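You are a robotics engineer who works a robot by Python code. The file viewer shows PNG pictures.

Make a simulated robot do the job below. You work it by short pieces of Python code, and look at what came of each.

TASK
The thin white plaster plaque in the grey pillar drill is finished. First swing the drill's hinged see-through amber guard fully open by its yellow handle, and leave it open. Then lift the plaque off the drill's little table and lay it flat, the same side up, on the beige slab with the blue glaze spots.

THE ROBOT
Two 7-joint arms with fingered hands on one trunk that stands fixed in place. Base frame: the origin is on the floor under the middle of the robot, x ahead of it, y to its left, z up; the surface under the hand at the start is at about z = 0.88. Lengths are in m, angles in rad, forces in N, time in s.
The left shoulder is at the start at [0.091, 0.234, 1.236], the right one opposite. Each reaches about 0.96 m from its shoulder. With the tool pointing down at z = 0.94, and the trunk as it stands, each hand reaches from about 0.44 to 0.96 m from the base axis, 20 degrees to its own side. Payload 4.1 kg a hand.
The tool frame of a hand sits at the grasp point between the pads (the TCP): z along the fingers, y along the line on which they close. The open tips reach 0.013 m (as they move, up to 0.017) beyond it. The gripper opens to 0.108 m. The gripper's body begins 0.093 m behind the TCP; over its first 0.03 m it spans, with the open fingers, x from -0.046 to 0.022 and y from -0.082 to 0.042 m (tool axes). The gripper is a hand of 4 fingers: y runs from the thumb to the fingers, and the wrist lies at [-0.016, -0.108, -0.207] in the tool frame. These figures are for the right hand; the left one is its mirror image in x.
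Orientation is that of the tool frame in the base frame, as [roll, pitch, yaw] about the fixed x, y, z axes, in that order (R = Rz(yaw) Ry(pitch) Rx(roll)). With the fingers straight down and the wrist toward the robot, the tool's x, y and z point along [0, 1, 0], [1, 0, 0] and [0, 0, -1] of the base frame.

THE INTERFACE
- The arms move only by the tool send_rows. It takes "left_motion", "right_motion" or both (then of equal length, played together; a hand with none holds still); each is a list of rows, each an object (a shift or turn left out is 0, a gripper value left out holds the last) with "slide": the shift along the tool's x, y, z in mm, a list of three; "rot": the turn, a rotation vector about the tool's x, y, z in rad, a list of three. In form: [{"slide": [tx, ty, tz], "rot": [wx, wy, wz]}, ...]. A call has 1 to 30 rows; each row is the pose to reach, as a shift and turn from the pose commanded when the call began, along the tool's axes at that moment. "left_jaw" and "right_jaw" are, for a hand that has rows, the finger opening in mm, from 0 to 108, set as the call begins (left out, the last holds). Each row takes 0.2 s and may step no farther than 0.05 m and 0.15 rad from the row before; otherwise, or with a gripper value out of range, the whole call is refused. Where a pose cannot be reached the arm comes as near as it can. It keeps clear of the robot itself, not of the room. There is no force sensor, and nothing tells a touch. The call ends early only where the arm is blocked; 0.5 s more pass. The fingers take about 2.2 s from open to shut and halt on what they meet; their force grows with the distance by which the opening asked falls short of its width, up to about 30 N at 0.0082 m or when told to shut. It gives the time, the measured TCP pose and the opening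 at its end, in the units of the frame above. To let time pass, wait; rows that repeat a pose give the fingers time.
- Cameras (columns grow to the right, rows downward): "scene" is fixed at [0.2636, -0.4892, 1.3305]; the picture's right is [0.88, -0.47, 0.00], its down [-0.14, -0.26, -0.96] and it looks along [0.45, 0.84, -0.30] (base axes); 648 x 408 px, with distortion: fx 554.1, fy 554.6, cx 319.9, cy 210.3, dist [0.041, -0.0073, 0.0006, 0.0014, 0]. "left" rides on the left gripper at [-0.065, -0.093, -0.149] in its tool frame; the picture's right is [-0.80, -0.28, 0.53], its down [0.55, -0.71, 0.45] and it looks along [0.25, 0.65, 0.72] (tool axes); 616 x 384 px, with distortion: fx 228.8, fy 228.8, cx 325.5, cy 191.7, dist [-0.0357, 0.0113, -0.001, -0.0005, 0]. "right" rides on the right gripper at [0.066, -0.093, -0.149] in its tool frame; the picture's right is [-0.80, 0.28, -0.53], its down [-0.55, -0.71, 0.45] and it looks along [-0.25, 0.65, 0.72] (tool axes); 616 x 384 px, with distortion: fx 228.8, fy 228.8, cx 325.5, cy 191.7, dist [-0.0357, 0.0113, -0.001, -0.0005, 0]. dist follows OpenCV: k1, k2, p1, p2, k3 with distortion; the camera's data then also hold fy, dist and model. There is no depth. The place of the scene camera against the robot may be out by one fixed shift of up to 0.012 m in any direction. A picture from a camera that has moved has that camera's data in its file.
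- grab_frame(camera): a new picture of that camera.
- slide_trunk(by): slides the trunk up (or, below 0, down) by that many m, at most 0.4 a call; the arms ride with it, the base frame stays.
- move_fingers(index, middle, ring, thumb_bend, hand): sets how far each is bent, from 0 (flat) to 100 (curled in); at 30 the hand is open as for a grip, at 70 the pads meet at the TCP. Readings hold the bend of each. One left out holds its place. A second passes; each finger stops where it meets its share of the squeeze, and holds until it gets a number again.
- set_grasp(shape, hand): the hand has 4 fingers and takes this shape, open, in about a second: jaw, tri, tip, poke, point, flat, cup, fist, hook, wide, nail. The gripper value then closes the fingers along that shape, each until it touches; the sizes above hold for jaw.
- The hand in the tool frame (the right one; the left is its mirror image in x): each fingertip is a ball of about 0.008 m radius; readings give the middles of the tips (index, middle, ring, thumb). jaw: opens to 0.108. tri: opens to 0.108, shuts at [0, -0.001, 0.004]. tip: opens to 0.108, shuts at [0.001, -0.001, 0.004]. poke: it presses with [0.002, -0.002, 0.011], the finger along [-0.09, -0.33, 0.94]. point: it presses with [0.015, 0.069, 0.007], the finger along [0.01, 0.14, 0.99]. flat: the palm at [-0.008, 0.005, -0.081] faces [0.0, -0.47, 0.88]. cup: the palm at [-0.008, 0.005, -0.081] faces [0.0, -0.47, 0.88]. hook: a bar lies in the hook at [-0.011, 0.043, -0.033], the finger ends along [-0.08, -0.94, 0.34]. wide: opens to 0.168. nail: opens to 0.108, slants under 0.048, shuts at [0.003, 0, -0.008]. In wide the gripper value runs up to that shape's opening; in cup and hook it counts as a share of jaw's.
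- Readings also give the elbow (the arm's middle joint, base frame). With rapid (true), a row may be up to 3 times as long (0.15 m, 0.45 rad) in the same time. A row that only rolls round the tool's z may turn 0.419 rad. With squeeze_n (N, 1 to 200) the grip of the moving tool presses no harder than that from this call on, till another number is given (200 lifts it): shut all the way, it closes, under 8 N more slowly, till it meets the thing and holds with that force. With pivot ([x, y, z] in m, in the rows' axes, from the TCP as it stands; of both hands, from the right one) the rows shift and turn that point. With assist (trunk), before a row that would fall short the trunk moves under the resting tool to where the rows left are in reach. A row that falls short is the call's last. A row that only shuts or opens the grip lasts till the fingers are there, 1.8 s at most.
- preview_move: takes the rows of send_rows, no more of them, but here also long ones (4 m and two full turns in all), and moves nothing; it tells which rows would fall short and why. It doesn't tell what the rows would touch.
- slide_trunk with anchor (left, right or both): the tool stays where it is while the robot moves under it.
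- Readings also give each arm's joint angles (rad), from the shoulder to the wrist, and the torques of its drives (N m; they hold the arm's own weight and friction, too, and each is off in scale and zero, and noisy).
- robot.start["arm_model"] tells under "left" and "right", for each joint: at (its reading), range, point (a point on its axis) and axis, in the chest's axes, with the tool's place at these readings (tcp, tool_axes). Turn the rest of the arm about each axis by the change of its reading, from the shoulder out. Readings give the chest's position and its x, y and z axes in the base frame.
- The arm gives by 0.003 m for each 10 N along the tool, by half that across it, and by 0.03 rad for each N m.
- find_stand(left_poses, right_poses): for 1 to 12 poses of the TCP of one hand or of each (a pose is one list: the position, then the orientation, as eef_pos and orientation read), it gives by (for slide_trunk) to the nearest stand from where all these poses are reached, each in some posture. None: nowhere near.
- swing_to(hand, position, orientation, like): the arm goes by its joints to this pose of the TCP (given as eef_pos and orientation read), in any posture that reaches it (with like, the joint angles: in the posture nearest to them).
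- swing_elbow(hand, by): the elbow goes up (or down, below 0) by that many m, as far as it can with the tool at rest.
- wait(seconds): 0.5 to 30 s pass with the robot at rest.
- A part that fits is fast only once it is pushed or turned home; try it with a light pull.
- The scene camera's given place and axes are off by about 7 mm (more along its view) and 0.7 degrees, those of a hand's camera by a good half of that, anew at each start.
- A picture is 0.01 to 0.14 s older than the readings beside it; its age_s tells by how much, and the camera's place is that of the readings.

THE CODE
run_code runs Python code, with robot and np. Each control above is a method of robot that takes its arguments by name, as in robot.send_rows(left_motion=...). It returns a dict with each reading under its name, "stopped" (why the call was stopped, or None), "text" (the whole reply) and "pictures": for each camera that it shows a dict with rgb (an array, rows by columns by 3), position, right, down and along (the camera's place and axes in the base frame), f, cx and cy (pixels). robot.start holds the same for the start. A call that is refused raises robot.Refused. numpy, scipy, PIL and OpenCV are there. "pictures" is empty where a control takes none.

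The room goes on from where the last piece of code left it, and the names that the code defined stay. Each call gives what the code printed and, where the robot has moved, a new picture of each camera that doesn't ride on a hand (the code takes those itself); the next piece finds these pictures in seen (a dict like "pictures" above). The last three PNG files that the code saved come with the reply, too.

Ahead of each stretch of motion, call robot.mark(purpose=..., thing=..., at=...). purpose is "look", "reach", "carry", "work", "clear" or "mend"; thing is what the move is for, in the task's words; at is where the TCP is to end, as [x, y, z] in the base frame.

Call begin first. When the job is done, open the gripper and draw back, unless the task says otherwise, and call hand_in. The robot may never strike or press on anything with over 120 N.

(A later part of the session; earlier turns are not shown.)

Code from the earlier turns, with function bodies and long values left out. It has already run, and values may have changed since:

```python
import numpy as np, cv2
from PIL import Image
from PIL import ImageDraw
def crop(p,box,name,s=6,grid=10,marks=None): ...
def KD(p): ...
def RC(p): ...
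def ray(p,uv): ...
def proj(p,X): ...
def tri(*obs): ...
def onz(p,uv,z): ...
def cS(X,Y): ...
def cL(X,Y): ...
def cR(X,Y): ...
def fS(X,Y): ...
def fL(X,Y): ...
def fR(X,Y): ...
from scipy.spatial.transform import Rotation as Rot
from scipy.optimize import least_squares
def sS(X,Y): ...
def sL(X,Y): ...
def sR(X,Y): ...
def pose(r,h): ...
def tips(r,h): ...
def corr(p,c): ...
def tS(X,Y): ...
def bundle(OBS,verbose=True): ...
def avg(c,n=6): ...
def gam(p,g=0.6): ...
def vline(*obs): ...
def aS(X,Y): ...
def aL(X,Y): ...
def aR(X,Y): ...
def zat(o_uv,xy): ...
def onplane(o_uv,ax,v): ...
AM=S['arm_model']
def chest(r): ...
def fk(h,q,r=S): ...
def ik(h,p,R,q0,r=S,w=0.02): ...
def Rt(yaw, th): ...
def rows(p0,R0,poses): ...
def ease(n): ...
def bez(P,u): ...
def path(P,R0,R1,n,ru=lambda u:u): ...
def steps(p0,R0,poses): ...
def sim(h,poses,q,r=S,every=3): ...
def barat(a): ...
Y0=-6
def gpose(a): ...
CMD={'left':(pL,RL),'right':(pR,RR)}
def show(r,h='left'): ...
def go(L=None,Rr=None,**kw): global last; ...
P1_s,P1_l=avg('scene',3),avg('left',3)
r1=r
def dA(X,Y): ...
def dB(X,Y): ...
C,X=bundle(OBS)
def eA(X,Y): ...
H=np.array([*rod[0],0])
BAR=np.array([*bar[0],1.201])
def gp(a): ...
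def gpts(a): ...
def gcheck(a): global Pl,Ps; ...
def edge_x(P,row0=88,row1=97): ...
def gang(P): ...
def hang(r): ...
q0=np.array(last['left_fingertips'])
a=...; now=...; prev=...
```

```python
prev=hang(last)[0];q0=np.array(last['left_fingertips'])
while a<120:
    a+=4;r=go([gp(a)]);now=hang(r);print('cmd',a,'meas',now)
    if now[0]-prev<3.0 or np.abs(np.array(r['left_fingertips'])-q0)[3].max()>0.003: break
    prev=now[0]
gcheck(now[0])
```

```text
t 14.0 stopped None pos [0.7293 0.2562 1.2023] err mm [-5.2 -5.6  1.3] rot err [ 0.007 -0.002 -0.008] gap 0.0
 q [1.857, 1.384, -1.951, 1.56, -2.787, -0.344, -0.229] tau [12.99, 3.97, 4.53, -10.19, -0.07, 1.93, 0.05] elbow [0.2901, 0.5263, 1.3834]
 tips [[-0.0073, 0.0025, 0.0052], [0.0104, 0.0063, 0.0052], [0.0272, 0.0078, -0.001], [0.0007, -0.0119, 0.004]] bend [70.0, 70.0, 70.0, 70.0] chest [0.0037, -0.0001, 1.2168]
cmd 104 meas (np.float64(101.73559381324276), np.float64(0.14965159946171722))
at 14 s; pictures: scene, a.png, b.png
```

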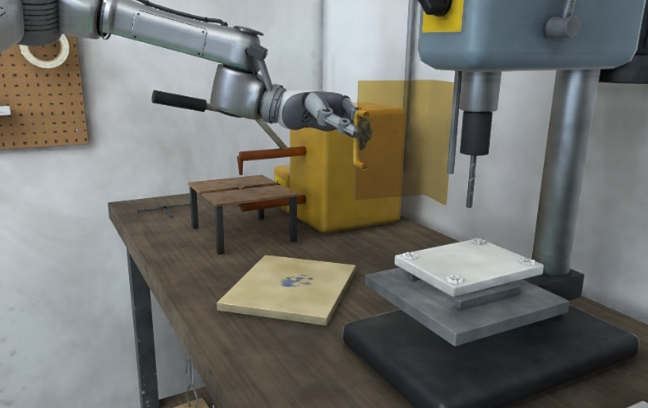

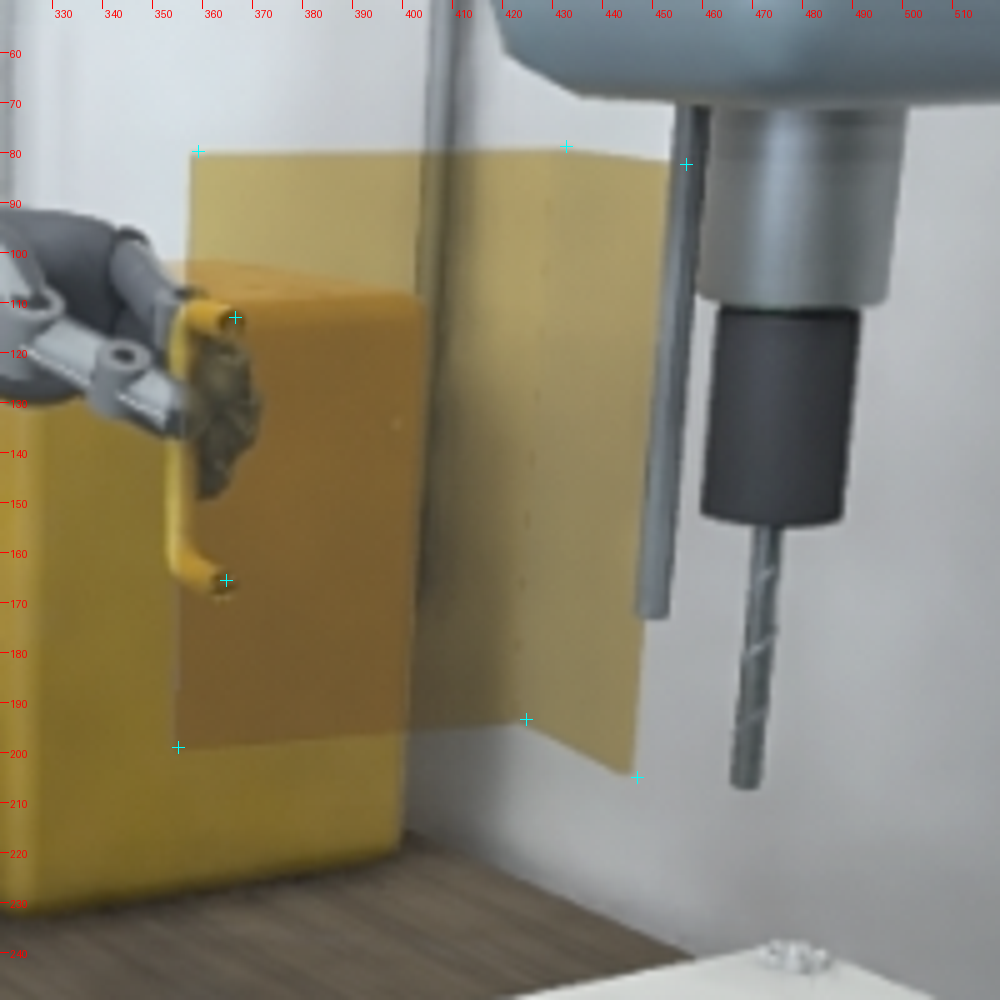

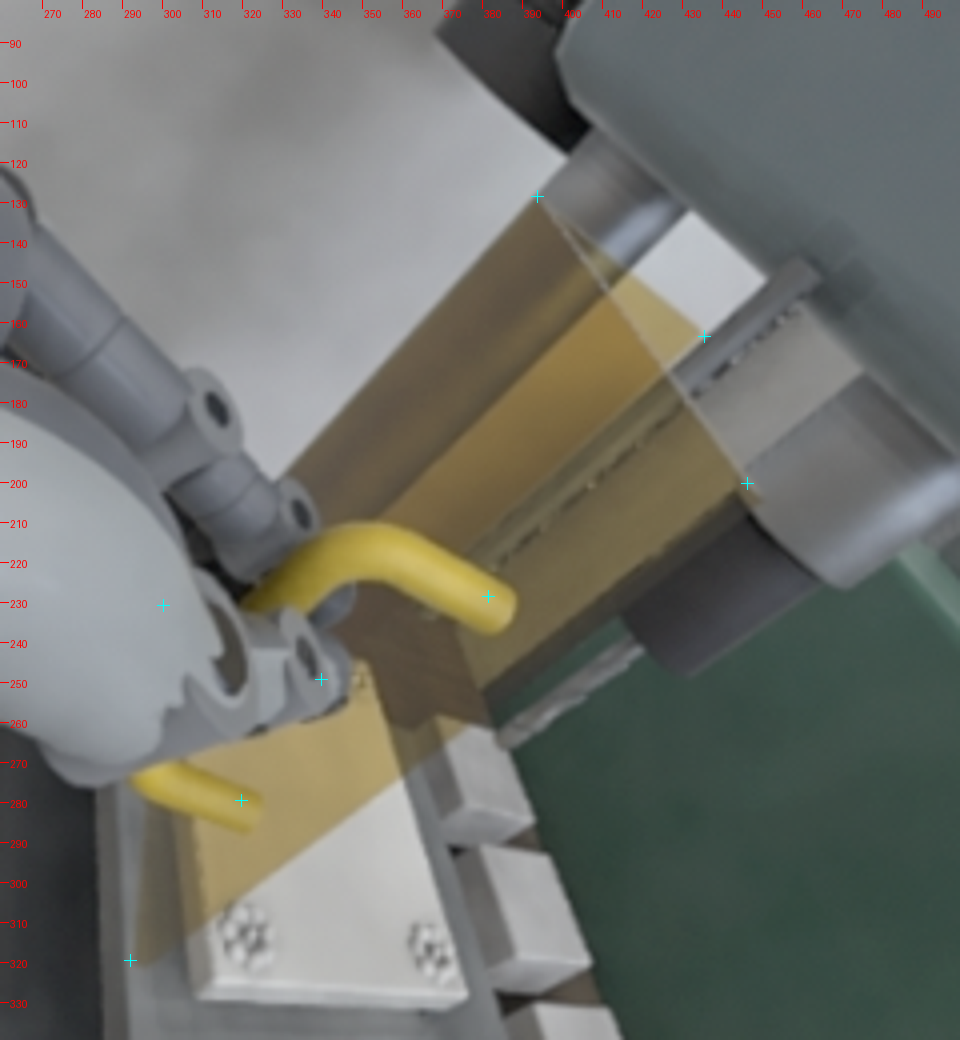

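```python
def frames(h,q,r):
    m=AM[h];Rm=np.eye(3);t=np.zeros(3);pts=[];ax=[]
    for i in range(7):
        a=np.array(m['axis'][i]);a/=np.linalg.norm(a);p=np.array(m['point'][i])
        pts.append(Rm@p+t);ax.append(Rm@a)
        Ri=Rot.from_rotvec(a*(q[i]-m['at'][i])).as_matrix()
        t=Rm@(p-Ri@p)+t;Rm=Rm@Ri
    cp,cR_=chest(r);return cp+np.array(pts)@cR_.T,np.array(ax)@cR_.T
def cyl(p0,p1,rad,n=24,m=2):
    a=(p1-p0)/np.linalg.norm(p1-p0);u=np.cross(a,[.3,.2,.9]);u/=np.linalg.norm(u);v=np.cross(a,u)
    t=np.linspace(0,2*np.pi,n,endpoint=False)
    return np.vstack([p0+(p1-p0)*s+rad*(np.outer(np.cos(t),u)+np.outer(np.sin(t),v)) for s in np.linspace(0,1,m)])
def armpts(q,r,m=2):
    P,A=frames('left',q,r);w=P[5];h=-A[6];f=-A[4];e=w+A[5]*((P[4]-w)@A[5])
    return {'housing':cyl(w-0.05*h,w+0.05*h,0.045,m=m),'end':cyl(w+0.04*A[5],w+0.10*A[5],0.045,m=m),'fore':cyl(e,P[4],0.04,m=m*3)}
def overlay(P,r,name,box,s):
    c=corr(P,C['scene']);im=Image.fromarray(P['rgb']).crop(box);im=im.resize((im.width*s,im.height*s),Image.BICUBIC);d=ImageDraw.Draw(im)
    for (k,v),col in zip(armpts(r['left_joint angles'],r).items(),['red','lime','blue']):
        for u in proj(c,v):
            x,y=(u-box[:2]+.5)*s;d.ellipse([x-2,y-2,x+2,y+2],fill=col)
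    im.save(name)
overlay(P1_s,r1,'a.png',(100,0,440,200),3)
overlay(Ps,last,'b.png',(60,0,400,200),3)
print(fk('left',last['left_joint angles'],last)[0],last['left_eef_pos'],fk('left',r1['left_joint angles'],r1)[0],r1['left_eef_pos'])
```

```text
[0.72477953 0.25622476 1.20471362] [0.7293, 0.2562, 1.2023] [0.64313683 0.03142472 1.22179719] [0.6472, 0.0327, 1.2193]
at 14 s; pictures: a.png, b.png
```

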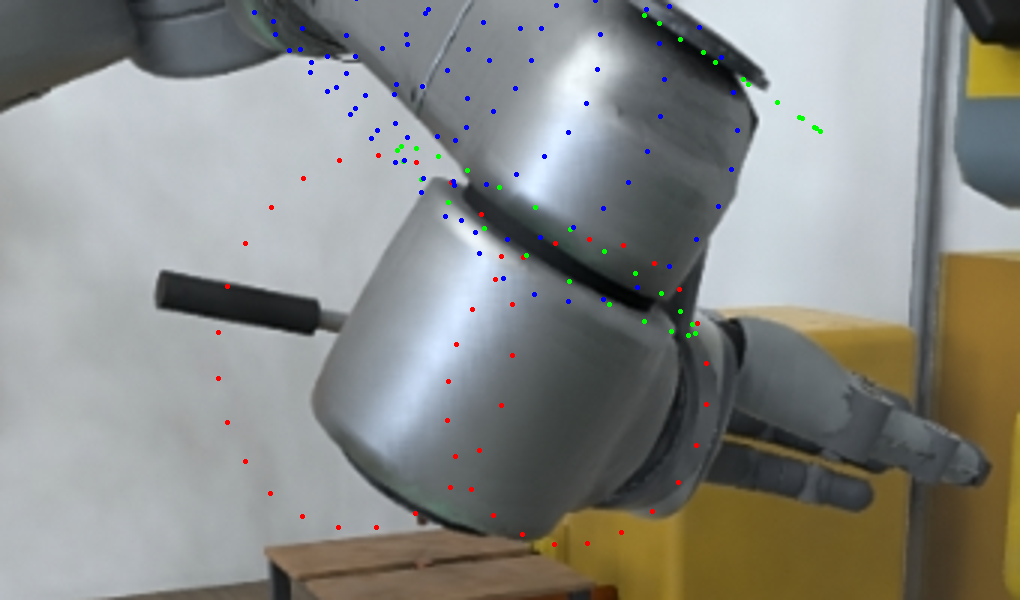

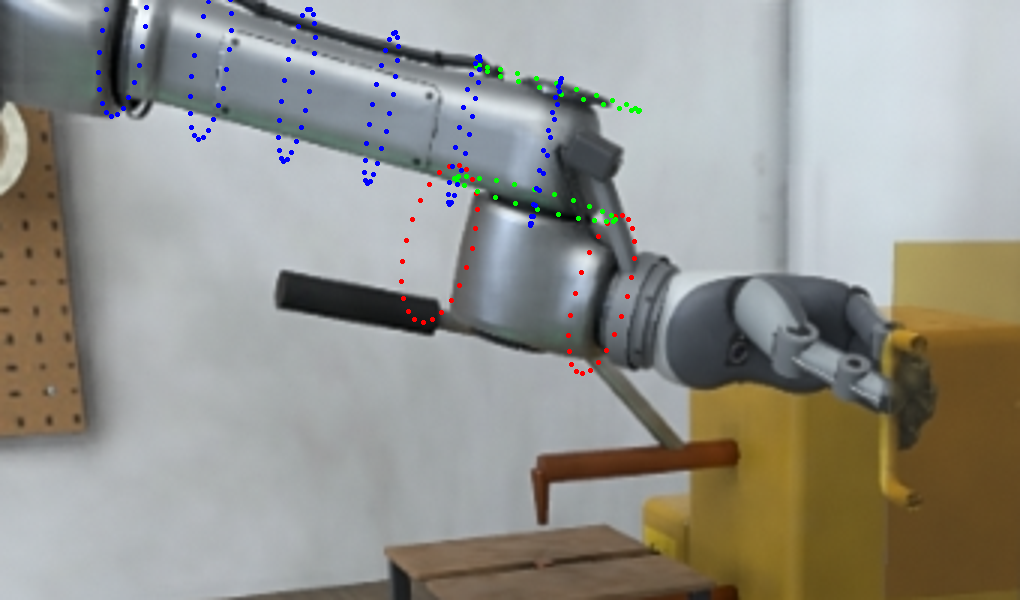

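```python
def armpts(q,r,m=3):
    P,A=frames('left',q,r);P=P+np.array([0.004,0.0005,-0.0025]);w=P[5];h=-A[6];e=w+A[5]*((P[4]-w)@A[5])
    p,R,_=fk('left',q,r);p=p+np.array([0.004,0.0005,-0.0025])
    cam=p+R@np.array([-0.065,-0.093,-0.149])
    body=np.array([[x,y,z] for x in(-.025,.046) for y in np.linspace(-.082,.042,8) for z in np.linspace(-.14,-.085,4)])
    fing=np.array([[x,y,z] for x in(-.025,.051) for y in (-.095,-.07,.07,.10) for z in np.linspace(-.07,0.0,4)])
    return {'housing':cyl(w-0.042*A[5],w+0.04*A[5],0.039,m=m),'end':cyl(w+0.04*A[5],w+0.103*A[5],0.034,m=m),
      'fore':np.vstack([cyl(e,P[4],0.036,m=m*4),cyl(e+0.04*A[5]+0.04*A[4],P[4]+0.045*A[5],0.006,n=6,m=8)]),'neck':cyl(w+0.04*h,w+0.11*h,0.034,m=m),
      'cam':cyl(cam-0.03*R[:,2],cam+0.012*R[:,2],0.022,m=m),'body':p+body@R.T,'fing':p+fing@R.T}
def dbox(P,lo,hi,rr=0):
    lo=np.array(lo)+rr;hi=np.array(hi)-rr;d=np.maximum(lo-P,P-hi);return np.linalg.norm(np.maximum(d,0),axis=1)+np.minimum(d.max(1),0)-rr
def dcyl(P,c,rad,z0,z1):
    d=np.stack([np.hypot(P[:,0]-c[0],P[:,1]-c[1])-rad,np.maximum(z0-P[:,2],P[:,2]-z1)],1);return np.linalg.norm(np.maximum(d,0),axis=1)+np.minimum(d.max(1),0)
def dwall(P,a,b,z0,z1):
    a=a[:2];b=b[:2];t=np.clip((P[:,:2]-a)@(b-a)/((b-a)@(b-a)),0,1);d=np.linalg.norm(P[:,:2]-a-np.outer(t,b-a),axis=1)
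    return np.hypot(d,np.maximum(0,np.maximum(z0-P[:,2],P[:,2]-z1)))-0.002
G100=gpts(100);SP=(0.788,0.070);B100=barat(100)
def clear(q,r):
    out=[]
    for k,P in armpts(q,r).items():
        for n,d in {'head':dbox(P,[.717,.014,1.299],[1.0,.128,1.55],.012),'knob':dbox(P,[.685,.045,1.355],[.72,.1,1.43]),'quill':dcyl(P,SP,.027,1.249,1.3),'chuck':dcyl(P,SP,.02,1.19,1.25),'bit':dcyl(P,SP,.004,1.118,1.19),'rod':dcyl(P,H,.005,1.15,1.31),'plate':dwall(P,G100[0],G100[1],1.1,1.281),'wing':dwall(P,G100[0],G100[4],1.1,1.281),'handle':dcyl(P,B100,.006,1.145,1.237),'hub':dbox(P,[.81,-.03,1.33],[.85,.02,1.37])}.items():
            out.append((round(float(d.min()),3),k,n))
    return sorted(out)
def ike(p,R,ez,q0,r):
    rg=np.array(AM['left']['range']);p=np.array(p)-np.array([0.004,0.0005,-0.0025])
    def res(q):
        pp,RR,pts=fk('left',q,r);return np.concatenate([(pp-p)*10,Rot.from_matrix(RR@R.T).as_rotvec()*2,[(pts[3][2]-ez)*.5]])
    s=least_squares(res,q0,bounds=(rg[:,0],rg[:,1]));return s.x,np.linalg.norm(s.fun[:6])
qq=np.array([1.64,0.36,-1.43,0.78,-2.02,1.82,-0.83])
print(G100.round(3))
for th,xT in [(8,.75),(12,.75),(12,.765),(18,.755),(18,.77),(24,.78)]:
    for ez in (1.15,1.22,1.28,1.34):
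        q,e=ike([xT,.0905,1.026],Rt(1.3,th),ez,qq,last);print(th,xT,ez,round(e,3),q.round(2),fk('left',q,last)[2][3].round(2),clear(q,last)[:3])
```

```text
[[0.822 0.209 1.28 ]
 [0.703 0.226 1.281]
 [0.822 0.209 1.1  ]
 [0.703 0.227 1.1  ]
 [0.812 0.14  1.279]
 [0.812 0.14  1.1  ]
 [0.718 0.227 1.232]
 [0.718 0.227 1.151]]
8 0.75 1.15 0.003 [ 1.53  0.35 -1.1   0.82 -2.3   2.01 -0.92] [0.48 0.22 1.24] [(-0.015, 'end', 'head'), (-0.01, 'end', 'quill'), (-0.002, 'fore', 'head')]
8 0.75 1.22 0.001 [ 1.54  0.35 -1.1   0.82 -2.29  2.01 -0.92] [0.48 0.22 1.24] [(-0.015, 'end', 'head'), (-0.011, 'end', 'quill'), (-0.002, 'fore', 'head')]
8 0.75 1.28 0.0 [ 1.67  0.37 -1.49  0.78 -1.9   1.85 -0.85] [0.47 0.21 1.28] [(-0.014, 'end', 'head'), (-0.008, 'end', 'quill'), (-0.002, 'fore', 'head')]
8 0.75 1.34 0.0 [ 1.9   0.31 -2.15  0.77 -1.27  1.57 -0.84] [0.46 0.18 1.34] [(-0.014, 'end', 'head'), (-0.009, 'fore', 'head'), (-0.008, 'end', 'quill')]
12 0.75 1.15 0.003 [ 1.51  0.38 -1.09  0.91 -2.33  2.01 -0.85] [0.48 0.24 1.23] [(-0.013, 'end', 'head'), (-0.0, 'end', 'quill'), (0.001, 'fore', 'head')]
12 0.75 1.22 0.0 [ 1.51  0.38 -1.09  0.91 -2.33  2.01 -0.85] [0.48 0.24 1.23] [(-0.013, 'end', 'head'), (-0.0, 'end', 'quill'), (0.001, 'fore', 'head')]
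12 0.75 1.28 0.0 [ 1.66  0.4  -1.47  0.87 -1.94  1.84 -0.76] [0.47 0.23 1.28] [(-0.011, 'end', 'head'), (-0.002, 'end', 'quill'), (0.002, 'fore', 'head')]
12 0.75 1.34 0.0 [ 1.88  0.36 -2.03  0.86 -1.42  1.57 -0.73] [0.46 0.19 1.34] [(-0.011, 'end', 'head'), (-0.002, 'end', 'quill'), (-0.002, 'fore', 'head')]
12 0.765 1.15 0.003 [ 1.49  0.33 -0.98  0.83 -2.46  2.01 -0.93] [0.47 0.22 1.22] [(-0.015, 'end', 'head'), (-0.01, 'end', 'quill'), (-0.0, 'fore', 'head')]
12 0.765 1.22 0.0 [ 1.49  0.33 -0.98  0.83 -2.46  2.01 -0.93] [0.47 0.22 1.22] [(-0.015, 'end', 'head'), (-0.01, 'end', 'quill'), (-0.0, 'fore', 'head')]
12 0.765 1.28 0.0 [ 1.68  0.37 -1.5   0.77 -1.93  1.8  -0.81] [0.47 0.21 1.28] [(-0.013, 'end', 'head'), (-0.008, 'end', 'quill'), (-0.0, 'fore', 'head')]
12 0.765 1.34 0.0 [ 1.9   0.3  -2.18  0.76 -1.28  1.51 -0.81] [0.46 0.17 1.34] [(-0.012, 'end', 'head'), (-0.009, 'end', 'quill'), (-0.008, 'fore', 'head')]
18 0.755 1.15 0.003 [ 1.47  0.4  -1.04  1.01 -2.43  2.01 -0.78] [0.47 0.25 1.22] [(-0.003, 'end', 'head'), (0.01, 'fore', 'head'), (0.014, 'end', 'quill')]
18 0.755 1.22 0.0 [ 1.48  0.4  -1.06  1.01 -2.41  2.   -0.77] [0.47 0.25 1.22] [(-0.003, 'end', 'head'), (0.009, 'fore', 'head'), (0.014, 'end', 'quill')]
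18 0.755 1.28 0.0 [ 1.66  0.43 -1.47  0.96 -2.    1.81 -0.65] [0.47 0.24 1.28] [(-0.004, 'end', 'head'), (0.01, 'fore', 'head'), (0.012, 'end', 'quill')]
18 0.755 1.34 0.0 [ 1.86  0.39 -1.95  0.94 -1.56  1.56 -0.61] [0.46 0.2  1.34] [(-0.005, 'end', 'head'), (0.005, 'fore', 'head'), (0.012, 'end', 'quill')]
18 0.77 1.15 0.002 [ 1.44  0.35 -0.94  0.95 -2.55  2.01 -0.86] [0.47 0.24 1.21] [(-0.01, 'end', 'head'), (0.004, 'end', 'quill'), (0.006, 'fore', 'head')]
18 0.77 1.22 0.0 [ 1.48  0.37 -1.04  0.93 -2.45  1.97 -0.82] [0.47 0.24 1.22] [(-0.01, 'end', 'head'), (0.003, 'end', 'quill'), (0.005, 'fore', 'head')]
18 0.77 1.28 0.0 [ 1.67  0.4  -1.49  0.87 -1.99  1.77 -0.7 ] [0.47 0.23 1.28] [(-0.008, 'end', 'head'), (0.001, 'end', 'quill'), (0.006, 'fore', 'head')]
18 0.77 1.34 0.0 [ 1.88  0.34 -2.06  0.85 -1.46  1.51 -0.66] [0.46 0.19 1.34] [(-0.007, 'end', 'head'), (0.0, 'fore', 'head'), (0.001, 'end', 'quill')]
24 0.78 1.15 0.002 [ 1.39  0.35 -0.86  1.03 -2.7   2.01 -0.83] [0.47 0.24 1.18] [(0.001, 'end', 'head'), (0.015, 'end', 'quill'), (0.017, 'body', 'bit')]
24 0.78 1.22 0.0 [ 1.48  0.39 -1.08  0.99 -2.46  1.92 -0.73] [0.47 0.24 1.22] [(0.002, 'end', 'head'), (0.012, 'end', 'quill'), (0.014, 'fore', 'head')]
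24 0.78 1.28 0.0 [ 1.66  0.41 -1.5   0.93 -2.05  1.73 -0.6 ] [0.47 0.23 1.28] [(0.001, 'end', 'head'), (0.011, 'end', 'quill'), (0.014, 'fore', 'head')]
24 0.78 1.34 0.0 [ 1.88  0.36 -2.03  0.91 -1.56  1.47 -0.55] [0.46 0.19 1.34] [(0.001, 'end', 'head'), (0.006, 'fore', 'head'), (0.01, 'end', 'quill')]
at 14 s; pictures: none, as the robot has not moved
```

```python
qq=np.array([1.66,0.45,-1.5,1.0,-2.1,1.6,-0.4])
for th,xT in [(34,.805),(37,.812),(40,.817),(43,.822)]:
    for ez in (1.2,1.28,1.36):
        q,e=ike([xT,.0905,1.034],Rt(1.3,th),ez,qq,last);print(th,xT,ez,round(e,3),q.round(2),fk('left',q,last)[2][3].round(2),clear(q,last)[:4])
sc=np.mean([X[k] for k in ['slab_F','slab_R','slab_N','slab_L']],0);print('slab',sc,np.degrees(np.arctan2(*(X['slab_F']-X['slab_R']+X['slab_L']-X['slab_N'])[1::-1])),np.linalg.norm(X['slab_F']-X['slab_R']),np.linalg.norm(X['slab_N']-X['slab_R']))
for yaw in (46.5,-43.5):
    for ez in (1.15,1.22,1.3):
        q,e=ike(sc+[0,0,.018],Rt(yaw,40),ez,np.array([1.4,1.0,-1.7,1.3,-2,1.4,-.5]),last);P=np.vstack(list(armpts(q,last).values()))
        print(yaw,ez,round(e,3),q.round(2),fk('left',q,last)[2][3].round(2),clear(q,last)[:3],'table',dbox(P,[.687,-.03,.98],[.89,.167,1.0]).min().round(3))
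```

```text
34 0.805 1.2 0.0 [ 1.43  0.38 -0.99  1.04 -2.67  1.89 -0.67] [0.47 0.25 1.2 ] [(0.009, 'body', 'bit'), (0.017, 'end', 'head'), (0.019, 'fing', 'wing'), (0.022, 'fing', 'plate')]
34 0.805 1.28 0.0 [ 1.66  0.41 -1.52  0.97 -2.15  1.66 -0.48] [0.47 0.23 1.28] [(0.009, 'body', 'bit'), (0.015, 'end', 'head'), (0.019, 'fing', 'wing'), (0.02, 'end', 'quill')]
34 0.805 1.36 0.0 [ 1.96  0.29 -2.27  0.93 -1.46  1.28 -0.4 ] [0.45 0.16 1.36] [(0.009, 'body', 'bit'), (0.01, 'fore', 'head'), (0.014, 'end', 'head'), (0.019, 'fing', 'wing')]
37 0.812 1.2 0.0 [ 1.43  0.38 -1.02  1.05 -2.68  1.86 -0.63] [0.47 0.25 1.2 ] [(0.007, 'body', 'bit'), (0.016, 'fing', 'wing'), (0.022, 'fing', 'plate'), (0.024, 'end', 'head')]
37 0.812 1.28 0.0 [ 1.67  0.41 -1.54  0.97 -2.17  1.64 -0.43] [0.47 0.23 1.28] [(0.007, 'body', 'bit'), (0.016, 'fing', 'wing'), (0.022, 'end', 'head'), (0.022, 'fing', 'plate')]
37 0.812 1.36 0.0 [ 1.97  0.27 -2.31  0.93 -1.46  1.25 -0.34] [0.45 0.16 1.36] [(0.007, 'body', 'bit'), (0.014, 'fore', 'head'), (0.016, 'fing', 'wing'), (0.02, 'end', 'head')]
40 0.817 1.2 0.0 [ 1.43  0.39 -1.05  1.07 -2.69  1.83 -0.58] [0.47 0.25 1.2 ] [(0.007, 'body', 'bit'), (0.015, 'fing', 'wing'), (0.022, 'fing', 'plate'), (0.03, 'body', 'wing')]
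40 0.817 1.28 0.0 [ 1.67  0.41 -1.56  0.99 -2.2   1.62 -0.38] [0.47 0.23 1.28] [(0.007, 'body', 'bit'), (0.015, 'fing', 'wing'), (0.022, 'fing', 'plate'), (0.029, 'end', 'head')]
40 0.817 1.36 0.0 [ 1.98  0.26 -2.33  0.94 -1.48  1.22 -0.28] [0.45 0.15 1.36] [(0.007, 'body', 'bit'), (0.015, 'fing', 'wing'), (0.02, 'fore', 'head'), (0.022, 'fing', 'plate')]
43 0.822 1.2 0.0 [ 1.43  0.39 -1.07  1.08 -2.71  1.81 -0.53] [0.47 0.25 1.2 ] [(0.008, 'body', 'bit'), (0.015, 'fing', 'wing'), (0.021, 'fing', 'plate'), (0.029, 'body', 'wing')]
43 0.822 1.28 0.0 [ 1.67  0.41 -1.59  1.   -2.22  1.6  -0.33] [0.47 0.23 1.28] [(0.008, 'body', 'bit'), (0.015, 'fing', 'wing'), (0.021, 'fing', 'plate'), (0.029, 'body', 'wing')]
43 0.822 1.36 0.0 [ 1.99  0.24 -2.37  0.95 -1.49  1.18 -0.22] [0.45 0.14 1.36] [(0.008, 'body', 'bit'), (0.015, 'fing', 'wing'), (0.021, 'fing', 'plate'), (0.027, 'fore', 'head')]
slab [0.67781752 0.40444777 0.8954302 ] 46.60445241079069 0.23849963429787643 0.19901071121787345
46.5 1.15 0.001 [ 1.19  0.84 -1.26  1.27 -2.36  2.01  0.04] [0.41 0.43 1.17] [(0.004, 'end', 'handle'), (0.007, 'end', 'plate'), (0.012, 'housing', 'plate')] table 0.036
46.5 1.22 0.0 [ 1.38  0.84 -1.62  1.23 -2.08  1.84  0.16] [0.43 0.41 1.22] [(0.003, 'end', 'handle'), (0.005, 'end', 'plate'), (0.009, 'fore', 'plate')] table 0.04
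46.5 1.3 0.0 [ 1.69  0.7  -2.29  1.2  -1.59  1.47  0.25] [0.45 0.35 1.3 ] [(-0.0, 'fore', 'plate'), (0.003, 'end', 'handle'), (0.003, 'end', 'plate')] table 0.044
-43.5 1.15 0.0 [ 0.55  1.32 -0.68  1.73 -2.45  0.75 -1.28] [0.22 0.59 1.15] [(0.163, 'cam', 'plate'), (0.165, 'cam', 'handle'), (0.202, 'fing', 'plate')] table 0.174
-43.5 1.22 0.0 [ 0.9   1.42 -1.18  1.76 -2.52  0.65 -0.97] [0.24 0.59 1.22] [(0.163, 'cam', 'plate'), (0.165, 'cam', 'handle'), (0.202, 'fing', 'plate')] table 0.174
-43.5 1.3 0.0 [ 1.45  1.39 -1.9   1.79 -2.73  0.58 -0.49] [0.29 0.55 1.3 ] [(0.163, 'cam', 'plate'), (0.165, 'cam', 'handle'), (0.192, 'end', 'handle')] table 0.174
at 14 s; pictures: none, as the robot has not moved
```

```python
from scipy.interpolate import CubicSpline, PchipInterpolator
def spline(W,n,e=True):
    W=np.array(W,float);d=np.maximum(np.linalg.norm(np.diff(W[:,:3],axis=0),axis=1)/0.04,np.radians(np.linalg.norm(np.diff(W[:,3:],axis=0),axis=1))/0.14)
    t=np.r_[0,np.cumsum(d)];t/=t[-1];f=CubicSpline(t,W,bc_type='natural')
    return [(v[:3],Rt(v[3],v[4])) for v in f(ease(n) if e else np.arange(1,n+1)/n)]
def simc(poses,r,q=None,every=2):
    q=np.array(r['left_joint angles']) if q is None else q
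    for i,(p,R) in enumerate(poses):
        q,e,er=ik('left',p-np.array([0.004,0.0005,-0.0025]),R,q,r)
        if i%every==0 or i==len(poses)-1: print(i,p.round(3),q.round(2),round(e,4),round(er,3),fk('left',q,r)[2][3].round(2),clear(q,r)[:2])
    return q
pa,Ra=gp(102);ya=Y0-0.72*102
W=[[*pa,ya,72],[0.712,0.305,1.212,-72,72],[0.645,0.315,1.205,-52,68],[0.585,0.24,1.17,-30,58],[0.59,0.13,1.11,-8,45],[0.675,0.0905,1.072,1.3,40]]
mv=spline(W,18)
L=[gp(102.5),gp(102),gp(102)]+mv
print(steps(*CMD['left'],L))
simc(mv,last,every=1)
print(robot.preview_move(left_motion=rows(*CMD['left'],L))['text'])
```

```text
(np.float64(0.03614901034397979), 0.12976109694180354)
0 [0.725 0.275 1.205] [ 1.9   1.42 -2.01  1.59 -2.72 -0.3  -0.27] 0.0 0.0 [0.28 0.53 1.39] [(0.05, 'fing', 'plate'), (0.06, 'fing', 'handle')]
1 [0.718 0.294 1.21 ] [ 1.96  1.46 -2.08  1.62 -2.67 -0.27 -0.3 ] 0.0 0.0 [0.26 0.54 1.4 ] [(0.063, 'fing', 'plate'), (0.065, 'fing', 'handle')]
2 [0.707 0.311 1.213] [ 2.03  1.51 -2.15  1.68 -2.63 -0.2  -0.33] 0.0 0.0 [0.24 0.55 1.4 ] [(0.076, 'fing', 'handle'), (0.078, 'fing', 'plate')]
3 [0.691 0.321 1.214] [ 2.11  1.57 -2.21  1.77 -2.57 -0.08 -0.39] 0.0 0.0 [0.22 0.55 1.41] [(0.083, 'fing', 'handle'), (0.091, 'fing', 'plate')]
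4 [0.67  0.323 1.211] [ 2.13  1.65 -2.19  1.9  -2.47  0.1  -0.5 ] 0.0 0.0 [0.19 0.57 1.4 ] [(0.085, 'fing', 'handle'), (0.101, 'fing', 'plate')]
5 [0.648 0.316 1.206] [ 2.06  1.71 -2.05  2.06 -2.5   0.36 -0.47] 0.0 0.0 [0.17 0.58 1.39] [(0.085, 'fing', 'handle'), (0.111, 'fing', 'plate')]
6 [0.626 0.303 1.199] [ 2.02  1.72 -1.94  2.2  -2.53  0.63 -0.39] 0.0 0.0 [0.17 0.58 1.39] [(0.086, 'fing', 'handle'), (0.117, 'fing', 'plate')]
7 [0.608 0.283 1.19 ] [ 2.    1.66 -1.87  2.32 -2.52  0.9  -0.3 ] 0.0 0.0 [0.19 0.57 1.39] [(0.087, 'fing', 'handle'), (0.11, 'fing', 'plate')]
8 [0.593 0.258 1.178] [ 1.99  1.53 -1.8   2.39 -2.46  1.18 -0.2 ] 0.0 0.0 [0.24 0.55 1.41] [(0.089, 'fing', 'handle'), (0.101, 'fing', 'plate')]
9 [0.581 0.229 1.165] [ 1.99  1.34 -1.76  2.41 -2.37  1.43 -0.07] 0.0 0.0 [0.29 0.5  1.42] [(0.091, 'fing', 'handle'), (0.094, 'fing', 'plate')]
10 [0.575 0.197 1.149] [ 2.    1.13 -1.75  2.35 -2.23  1.61  0.06] 0.0 0.0 [0.35 0.45 1.43] [(0.092, 'fing', 'plate'), (0.095, 'fing', 'handle')]
11 [0.575 0.167 1.132] [ 2.01  0.95 -1.75  2.25 -2.1   1.7   0.15] 0.0 0.0 [0.38 0.39 1.44] [(0.09, 'fing', 'plate'), (0.1, 'fing', 'handle')]
12 [0.583 0.141 1.117] [ 2.02  0.82 -1.78  2.12 -1.99  1.73  0.2 ] 0.0 0.0 [0.41 0.34 1.43] [(0.084, 'fing', 'plate'), (0.103, 'fing', 'handle')]
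13 [0.598 0.122 1.104] [ 2.02  0.72 -1.8   1.99 -1.92  1.72  0.2 ] 0.0 0.0 [0.42 0.31 1.43] [(0.074, 'fing', 'plate'), (0.102, 'fing', 'handle')]
14 [0.618 0.109 1.093] [ 2.01  0.66 -1.83  1.86 -1.88  1.69  0.17] 0.0 0.0 [0.43 0.28 1.42] [(0.061, 'fing', 'plate'), (0.097, 'fing', 'handle')]
15 [0.639 0.101 1.085] [ 2.01  0.61 -1.86  1.75 -1.85  1.66  0.13] 0.0 0.0 [0.43 0.27 1.42] [(0.048, 'fing', 'plate'), (0.093, 'fing', 'handle')]
16 [0.659 0.095 1.078] [ 2.    0.57 -1.88  1.65 -1.83  1.64  0.09] 0.0 0.0 [0.44 0.25 1.41] [(0.039, 'fing', 'plate'), (0.09, 'fing', 'handle')]
17 [0.675 0.09  1.072] [ 1.99  0.54 -1.9   1.57 -1.81  1.62  0.06] 0.0 0.0 [0.44 0.24 1.4 ] [(0.037, 'fing', 'plate'), (0.088, 'fing', 'handle')]
every row is in reach
left fingertips at the last pose, as now bent (base frame): [[0.682, 0.092, 1.075], [0.669, 0.095, 1.062], [0.652, 0.097, 1.056], [0.676, 0.077, 1.069]]
at 14 s; pictures: scene
```

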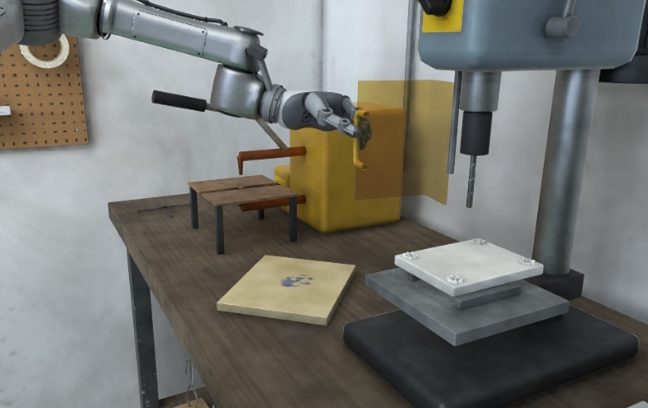

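```python
pb=np.array([0.718,0.300,1.213]);Rb=Rt(-75,72)
robot.mark(purpose='clear',thing="yellow handle of the drill's guard",at=pb.tolist())
L=[gp(102.7),gp(102.2),gp(102),gp(102)]+path([pa,pb],Ra,Rb,3)
r=go(L,left_jaw=108)
gcheck(100)
```

```text
t 16.7 stopped None pos [0.7179 0.2992 1.2144] err mm [-0.1 -0.8  1.4] rot err [ 0.002  0.005 -0.001] gap 0.1056
 q [2.018, 1.447, -2.162, 1.597, -2.616, -0.318, -0.342] tau [12.52, -2.07, 5.31, -5.24, 0.57, -0.54, 0.0] elbow [0.2623, 0.5384, 1.4088]
 tips [[-0.0079, 0.0572, 0.0046], [0.0085, 0.0614, 0.005], [0.0269, 0.062, 0.0002], [0.0067, -0.0611, 0.0011]] bend [32.0, 30.0, 30.0, 31.0] chest [0.005, 0.0019, 1.2186]
at 17 s; pictures: scene, a.png, b.png
```

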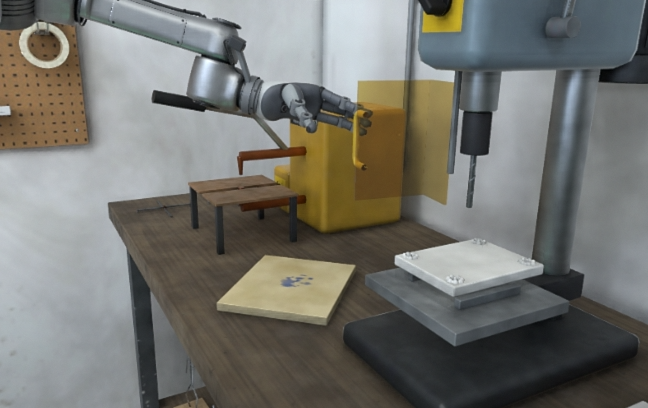

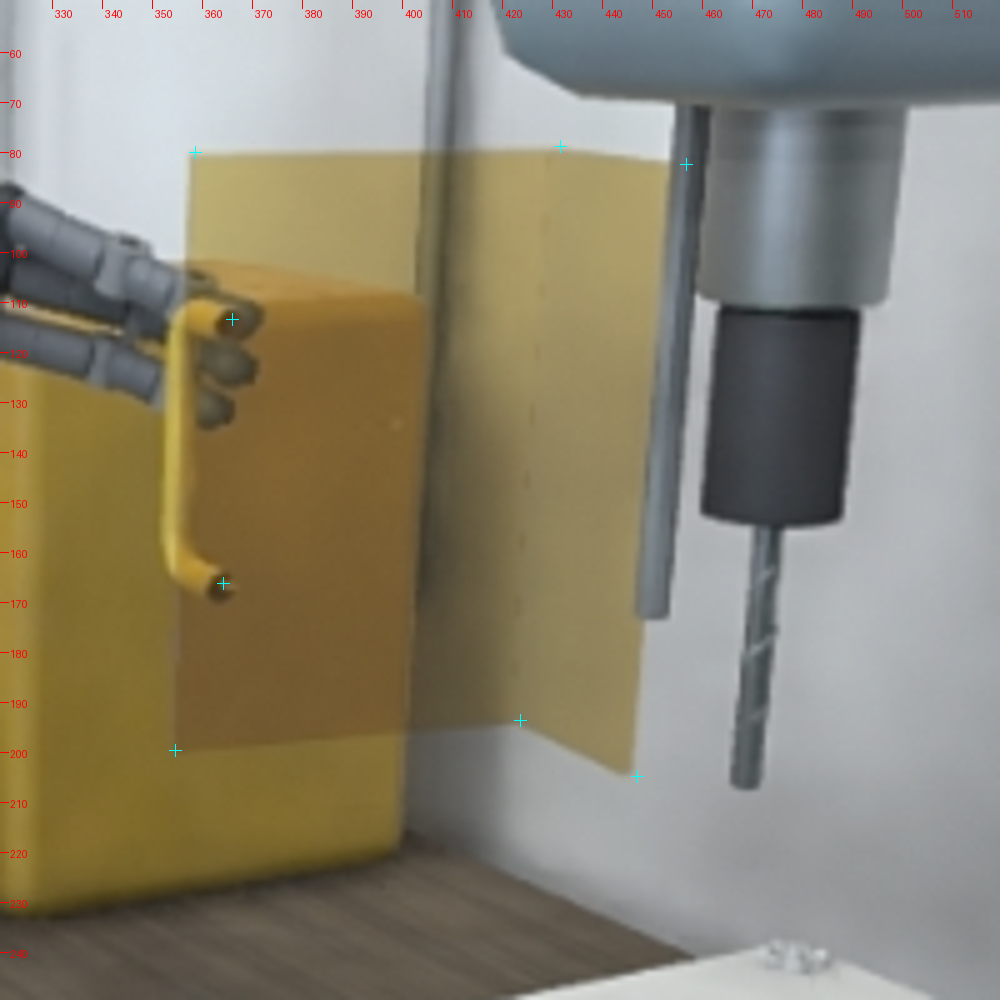

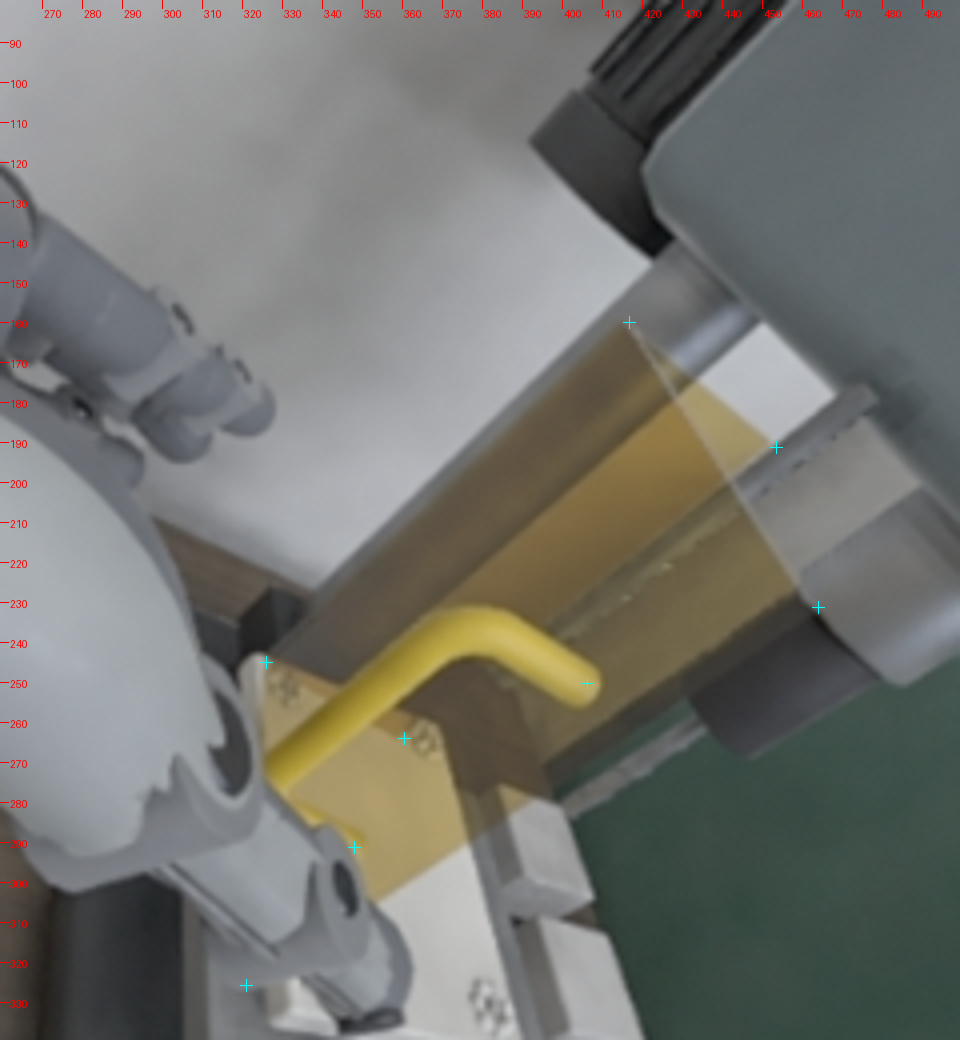

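```python
W=[[*pb,-75,72],[0.655,0.305,1.205,-53,68],[0.603,0.235,1.168,-30,58],[0.608,0.135,1.11,-8,45],[0.685,0.0905,1.072,1.3,40]]
mv=spline(W,16);print(steps(*CMD['left'],mv))
simc(mv,last,every=3)
t=robot.preview_move(left_motion=rows(*CMD['left'],mv))['text'];print(t)
assert t.startswith('every row')
robot.mark(purpose='reach',thing='white plaster plaque',at=[0.817,0.0905,1.033])
r=go(mv)
r=robot.set_grasp(shape='wide',hand='left');show(r);last=r;r3=r
P3_s,P3_l=avg('scene',3),avg('left',3)
pk=['pl_NL','pl_NR','pl_FR','pl_FL','ros_NL','ros_NR','ros_FR','ros_FL','tb_NL','tb_NR','tb_FR','bit']
pts=np.vstack([tips(r,'left'),[X[k] for k in pk]])
crop(gam(P3_l,.8),(270,110,520,384),'a.png',s=4,marks=proj(corr(P3_l,C['left']),pts))
crop(gam(P3_s,.8),(300,60,590,350),'b.png',s=4,marks=proj(corr(P3_s,C['scene']),pts))
```

```text
(np.float64(0.03419568176164068), 0.13562294972975272)
0 [0.708 0.303 1.213] [ 2.05  1.49 -2.18  1.67 -2.57 -0.23 -0.39] 0.0 0.0 [0.25 0.54 1.41] [(0.072, 'fing', 'handle'), (0.073, 'fing', 'plate')]
3 [0.665 0.308 1.208] [ 1.99  1.67 -2.    1.98 -2.46  0.26 -0.52] 0.0 0.0 [0.19 0.57 1.39] [(0.072, 'fing', 'handle'), (0.096, 'fing', 'plate')]
6 [0.617 0.266 1.184] [ 1.91  1.57 -1.75  2.32 -2.5   1.04 -0.27] 0.0 0.0 [0.23 0.56 1.39] [(0.07, 'fing', 'handle'), (0.092, 'fing', 'plate')]
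9 [0.593 0.181 1.139] [ 1.95  1.03 -1.7   2.25 -2.19  1.68  0.06] 0.0 0.0 [0.38 0.42 1.42] [(0.073, 'fing', 'plate'), (0.079, 'fing', 'handle')]
12 [0.628 0.117 1.097] [ 1.97  0.69 -1.79  1.86 -1.93  1.71  0.13] 0.0 0.0 [0.43 0.3  1.41] [(0.048, 'fing', 'plate'), (0.083, 'fing', 'handle')]
15 [0.685 0.09  1.072] [ 1.96  0.53 -1.87  1.53 -1.84  1.64  0.03] 0.0 0.0 [0.45 0.25 1.39] [(0.035, 'fing', 'plate'), (0.083, 'fing', 'handle')]
every row is in reach
left fingertips at the last pose, as now bent (base frame): [[0.692, 0.146, 1.074], [0.678, 0.151, 1.063], [0.661, 0.151, 1.055], [0.681, 0.028, 1.066]]
t 21.0 stopped None pos [0.685  0.089  1.0735] err mm [ 0.  -1.5  1.5] rot err [ 0.003  0.002 -0.   ] gap 0.1055
 q [1.876, 0.56, -1.738, 1.541, -1.934, 1.74, -0.005] tau [16.27, 6.16, 4.33, -3.94, -0.12, 0.5, -0.01] elbow [0.4538, 0.2659, 1.3686]
 tips [[-0.0081, 0.0559, 0.005], [0.0085, 0.0614, 0.005], [0.0269, 0.062, 0.0002], [0.0067, -0.0611, 0.0011]] bend [32.0, 30.0, 30.0, 31.0] chest [0.0054, -0.0001, 1.2194]
t 21.9 stopped None pos [0.6848 0.0891 1.0735] err mm [-0.2 -1.4  1.5] rot err [ 0.006  0.002 -0.   ] gap 0.1668
 q [1.876, 0.56, -1.738, 1.541, -1.934, 1.74, -0.003] tau [16.19, 5.47, 4.56, -4.18, -0.11, 0.59, 0.03] elbow [0.4538, 0.2659, 1.3686]
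 tips [[-0.0084, 0.0914, -0.018], [0.0084, 0.0902, -0.018], [0.0273, 0.0908, -0.0212], [0.0103, -0.0898, -0.0159]] bend [12.0, 15.0, 12.0, 0.0] chest [0.0053, -0.0001, 1.2194]
at 22 s; pictures: scene, a.png, b.png
```

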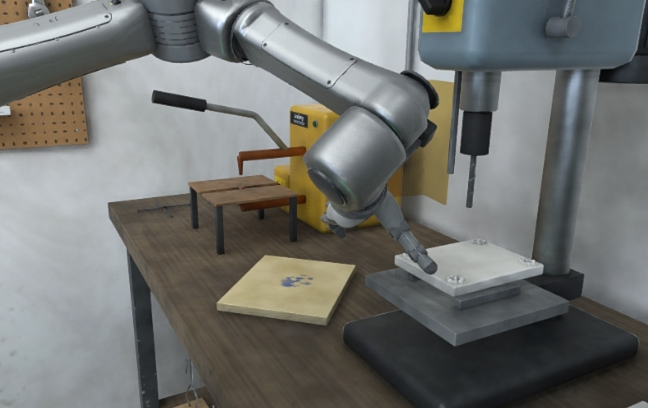

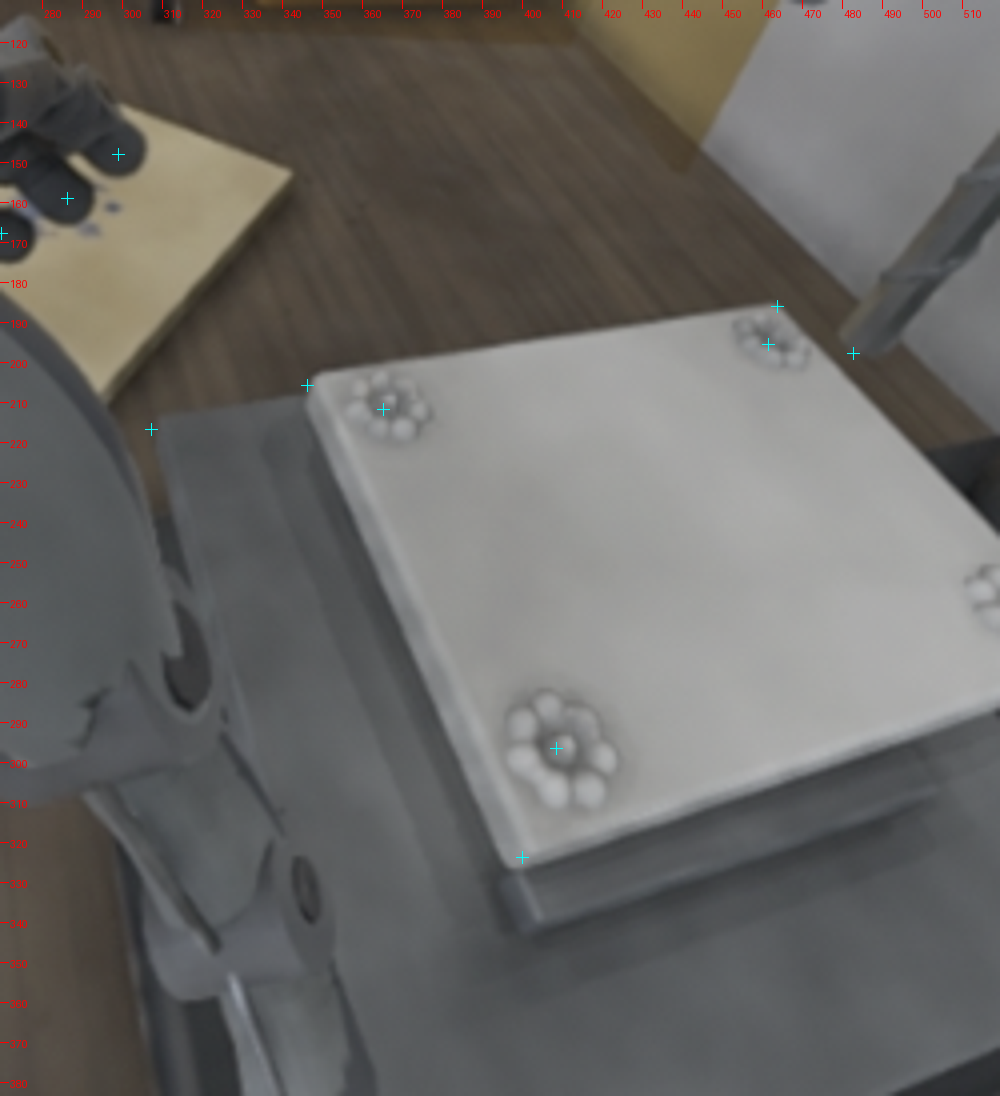

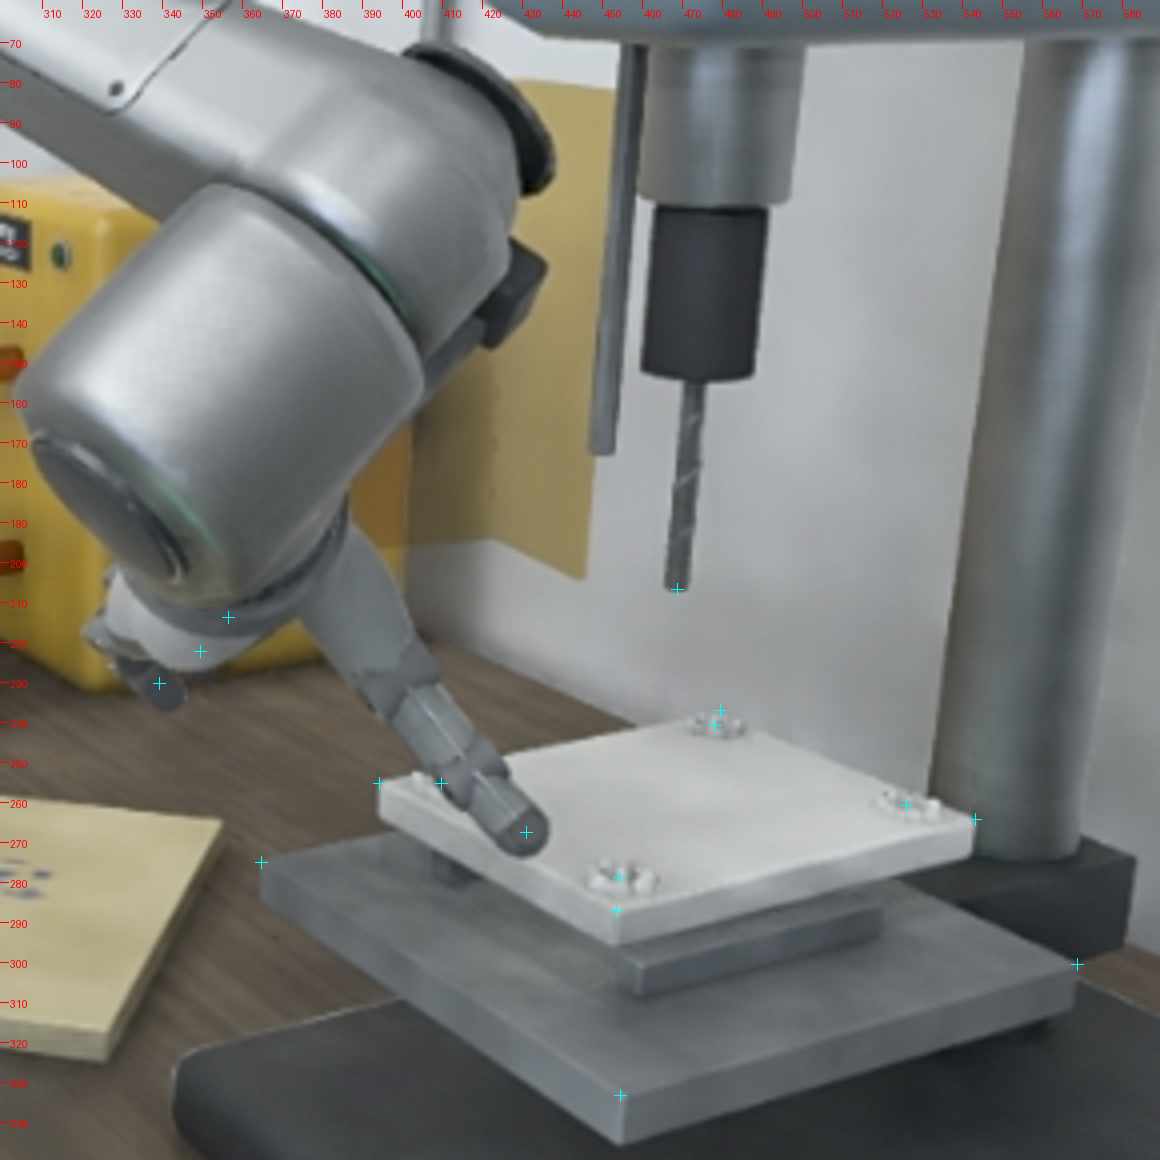

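```python
P3_l=avg('left',8)
crop(gam(P3_l,.8),(295,170,435,350),'a.png',s=7)
crop(gam(P3_l,.8),(430,160,600,340),'b.png',s=6)
crop(gam(avg('scene',8),.8),(385,225,575,320),'c.png',s=7)
```

```text
at 22 s; pictures: a.png, b.png, c.png
```

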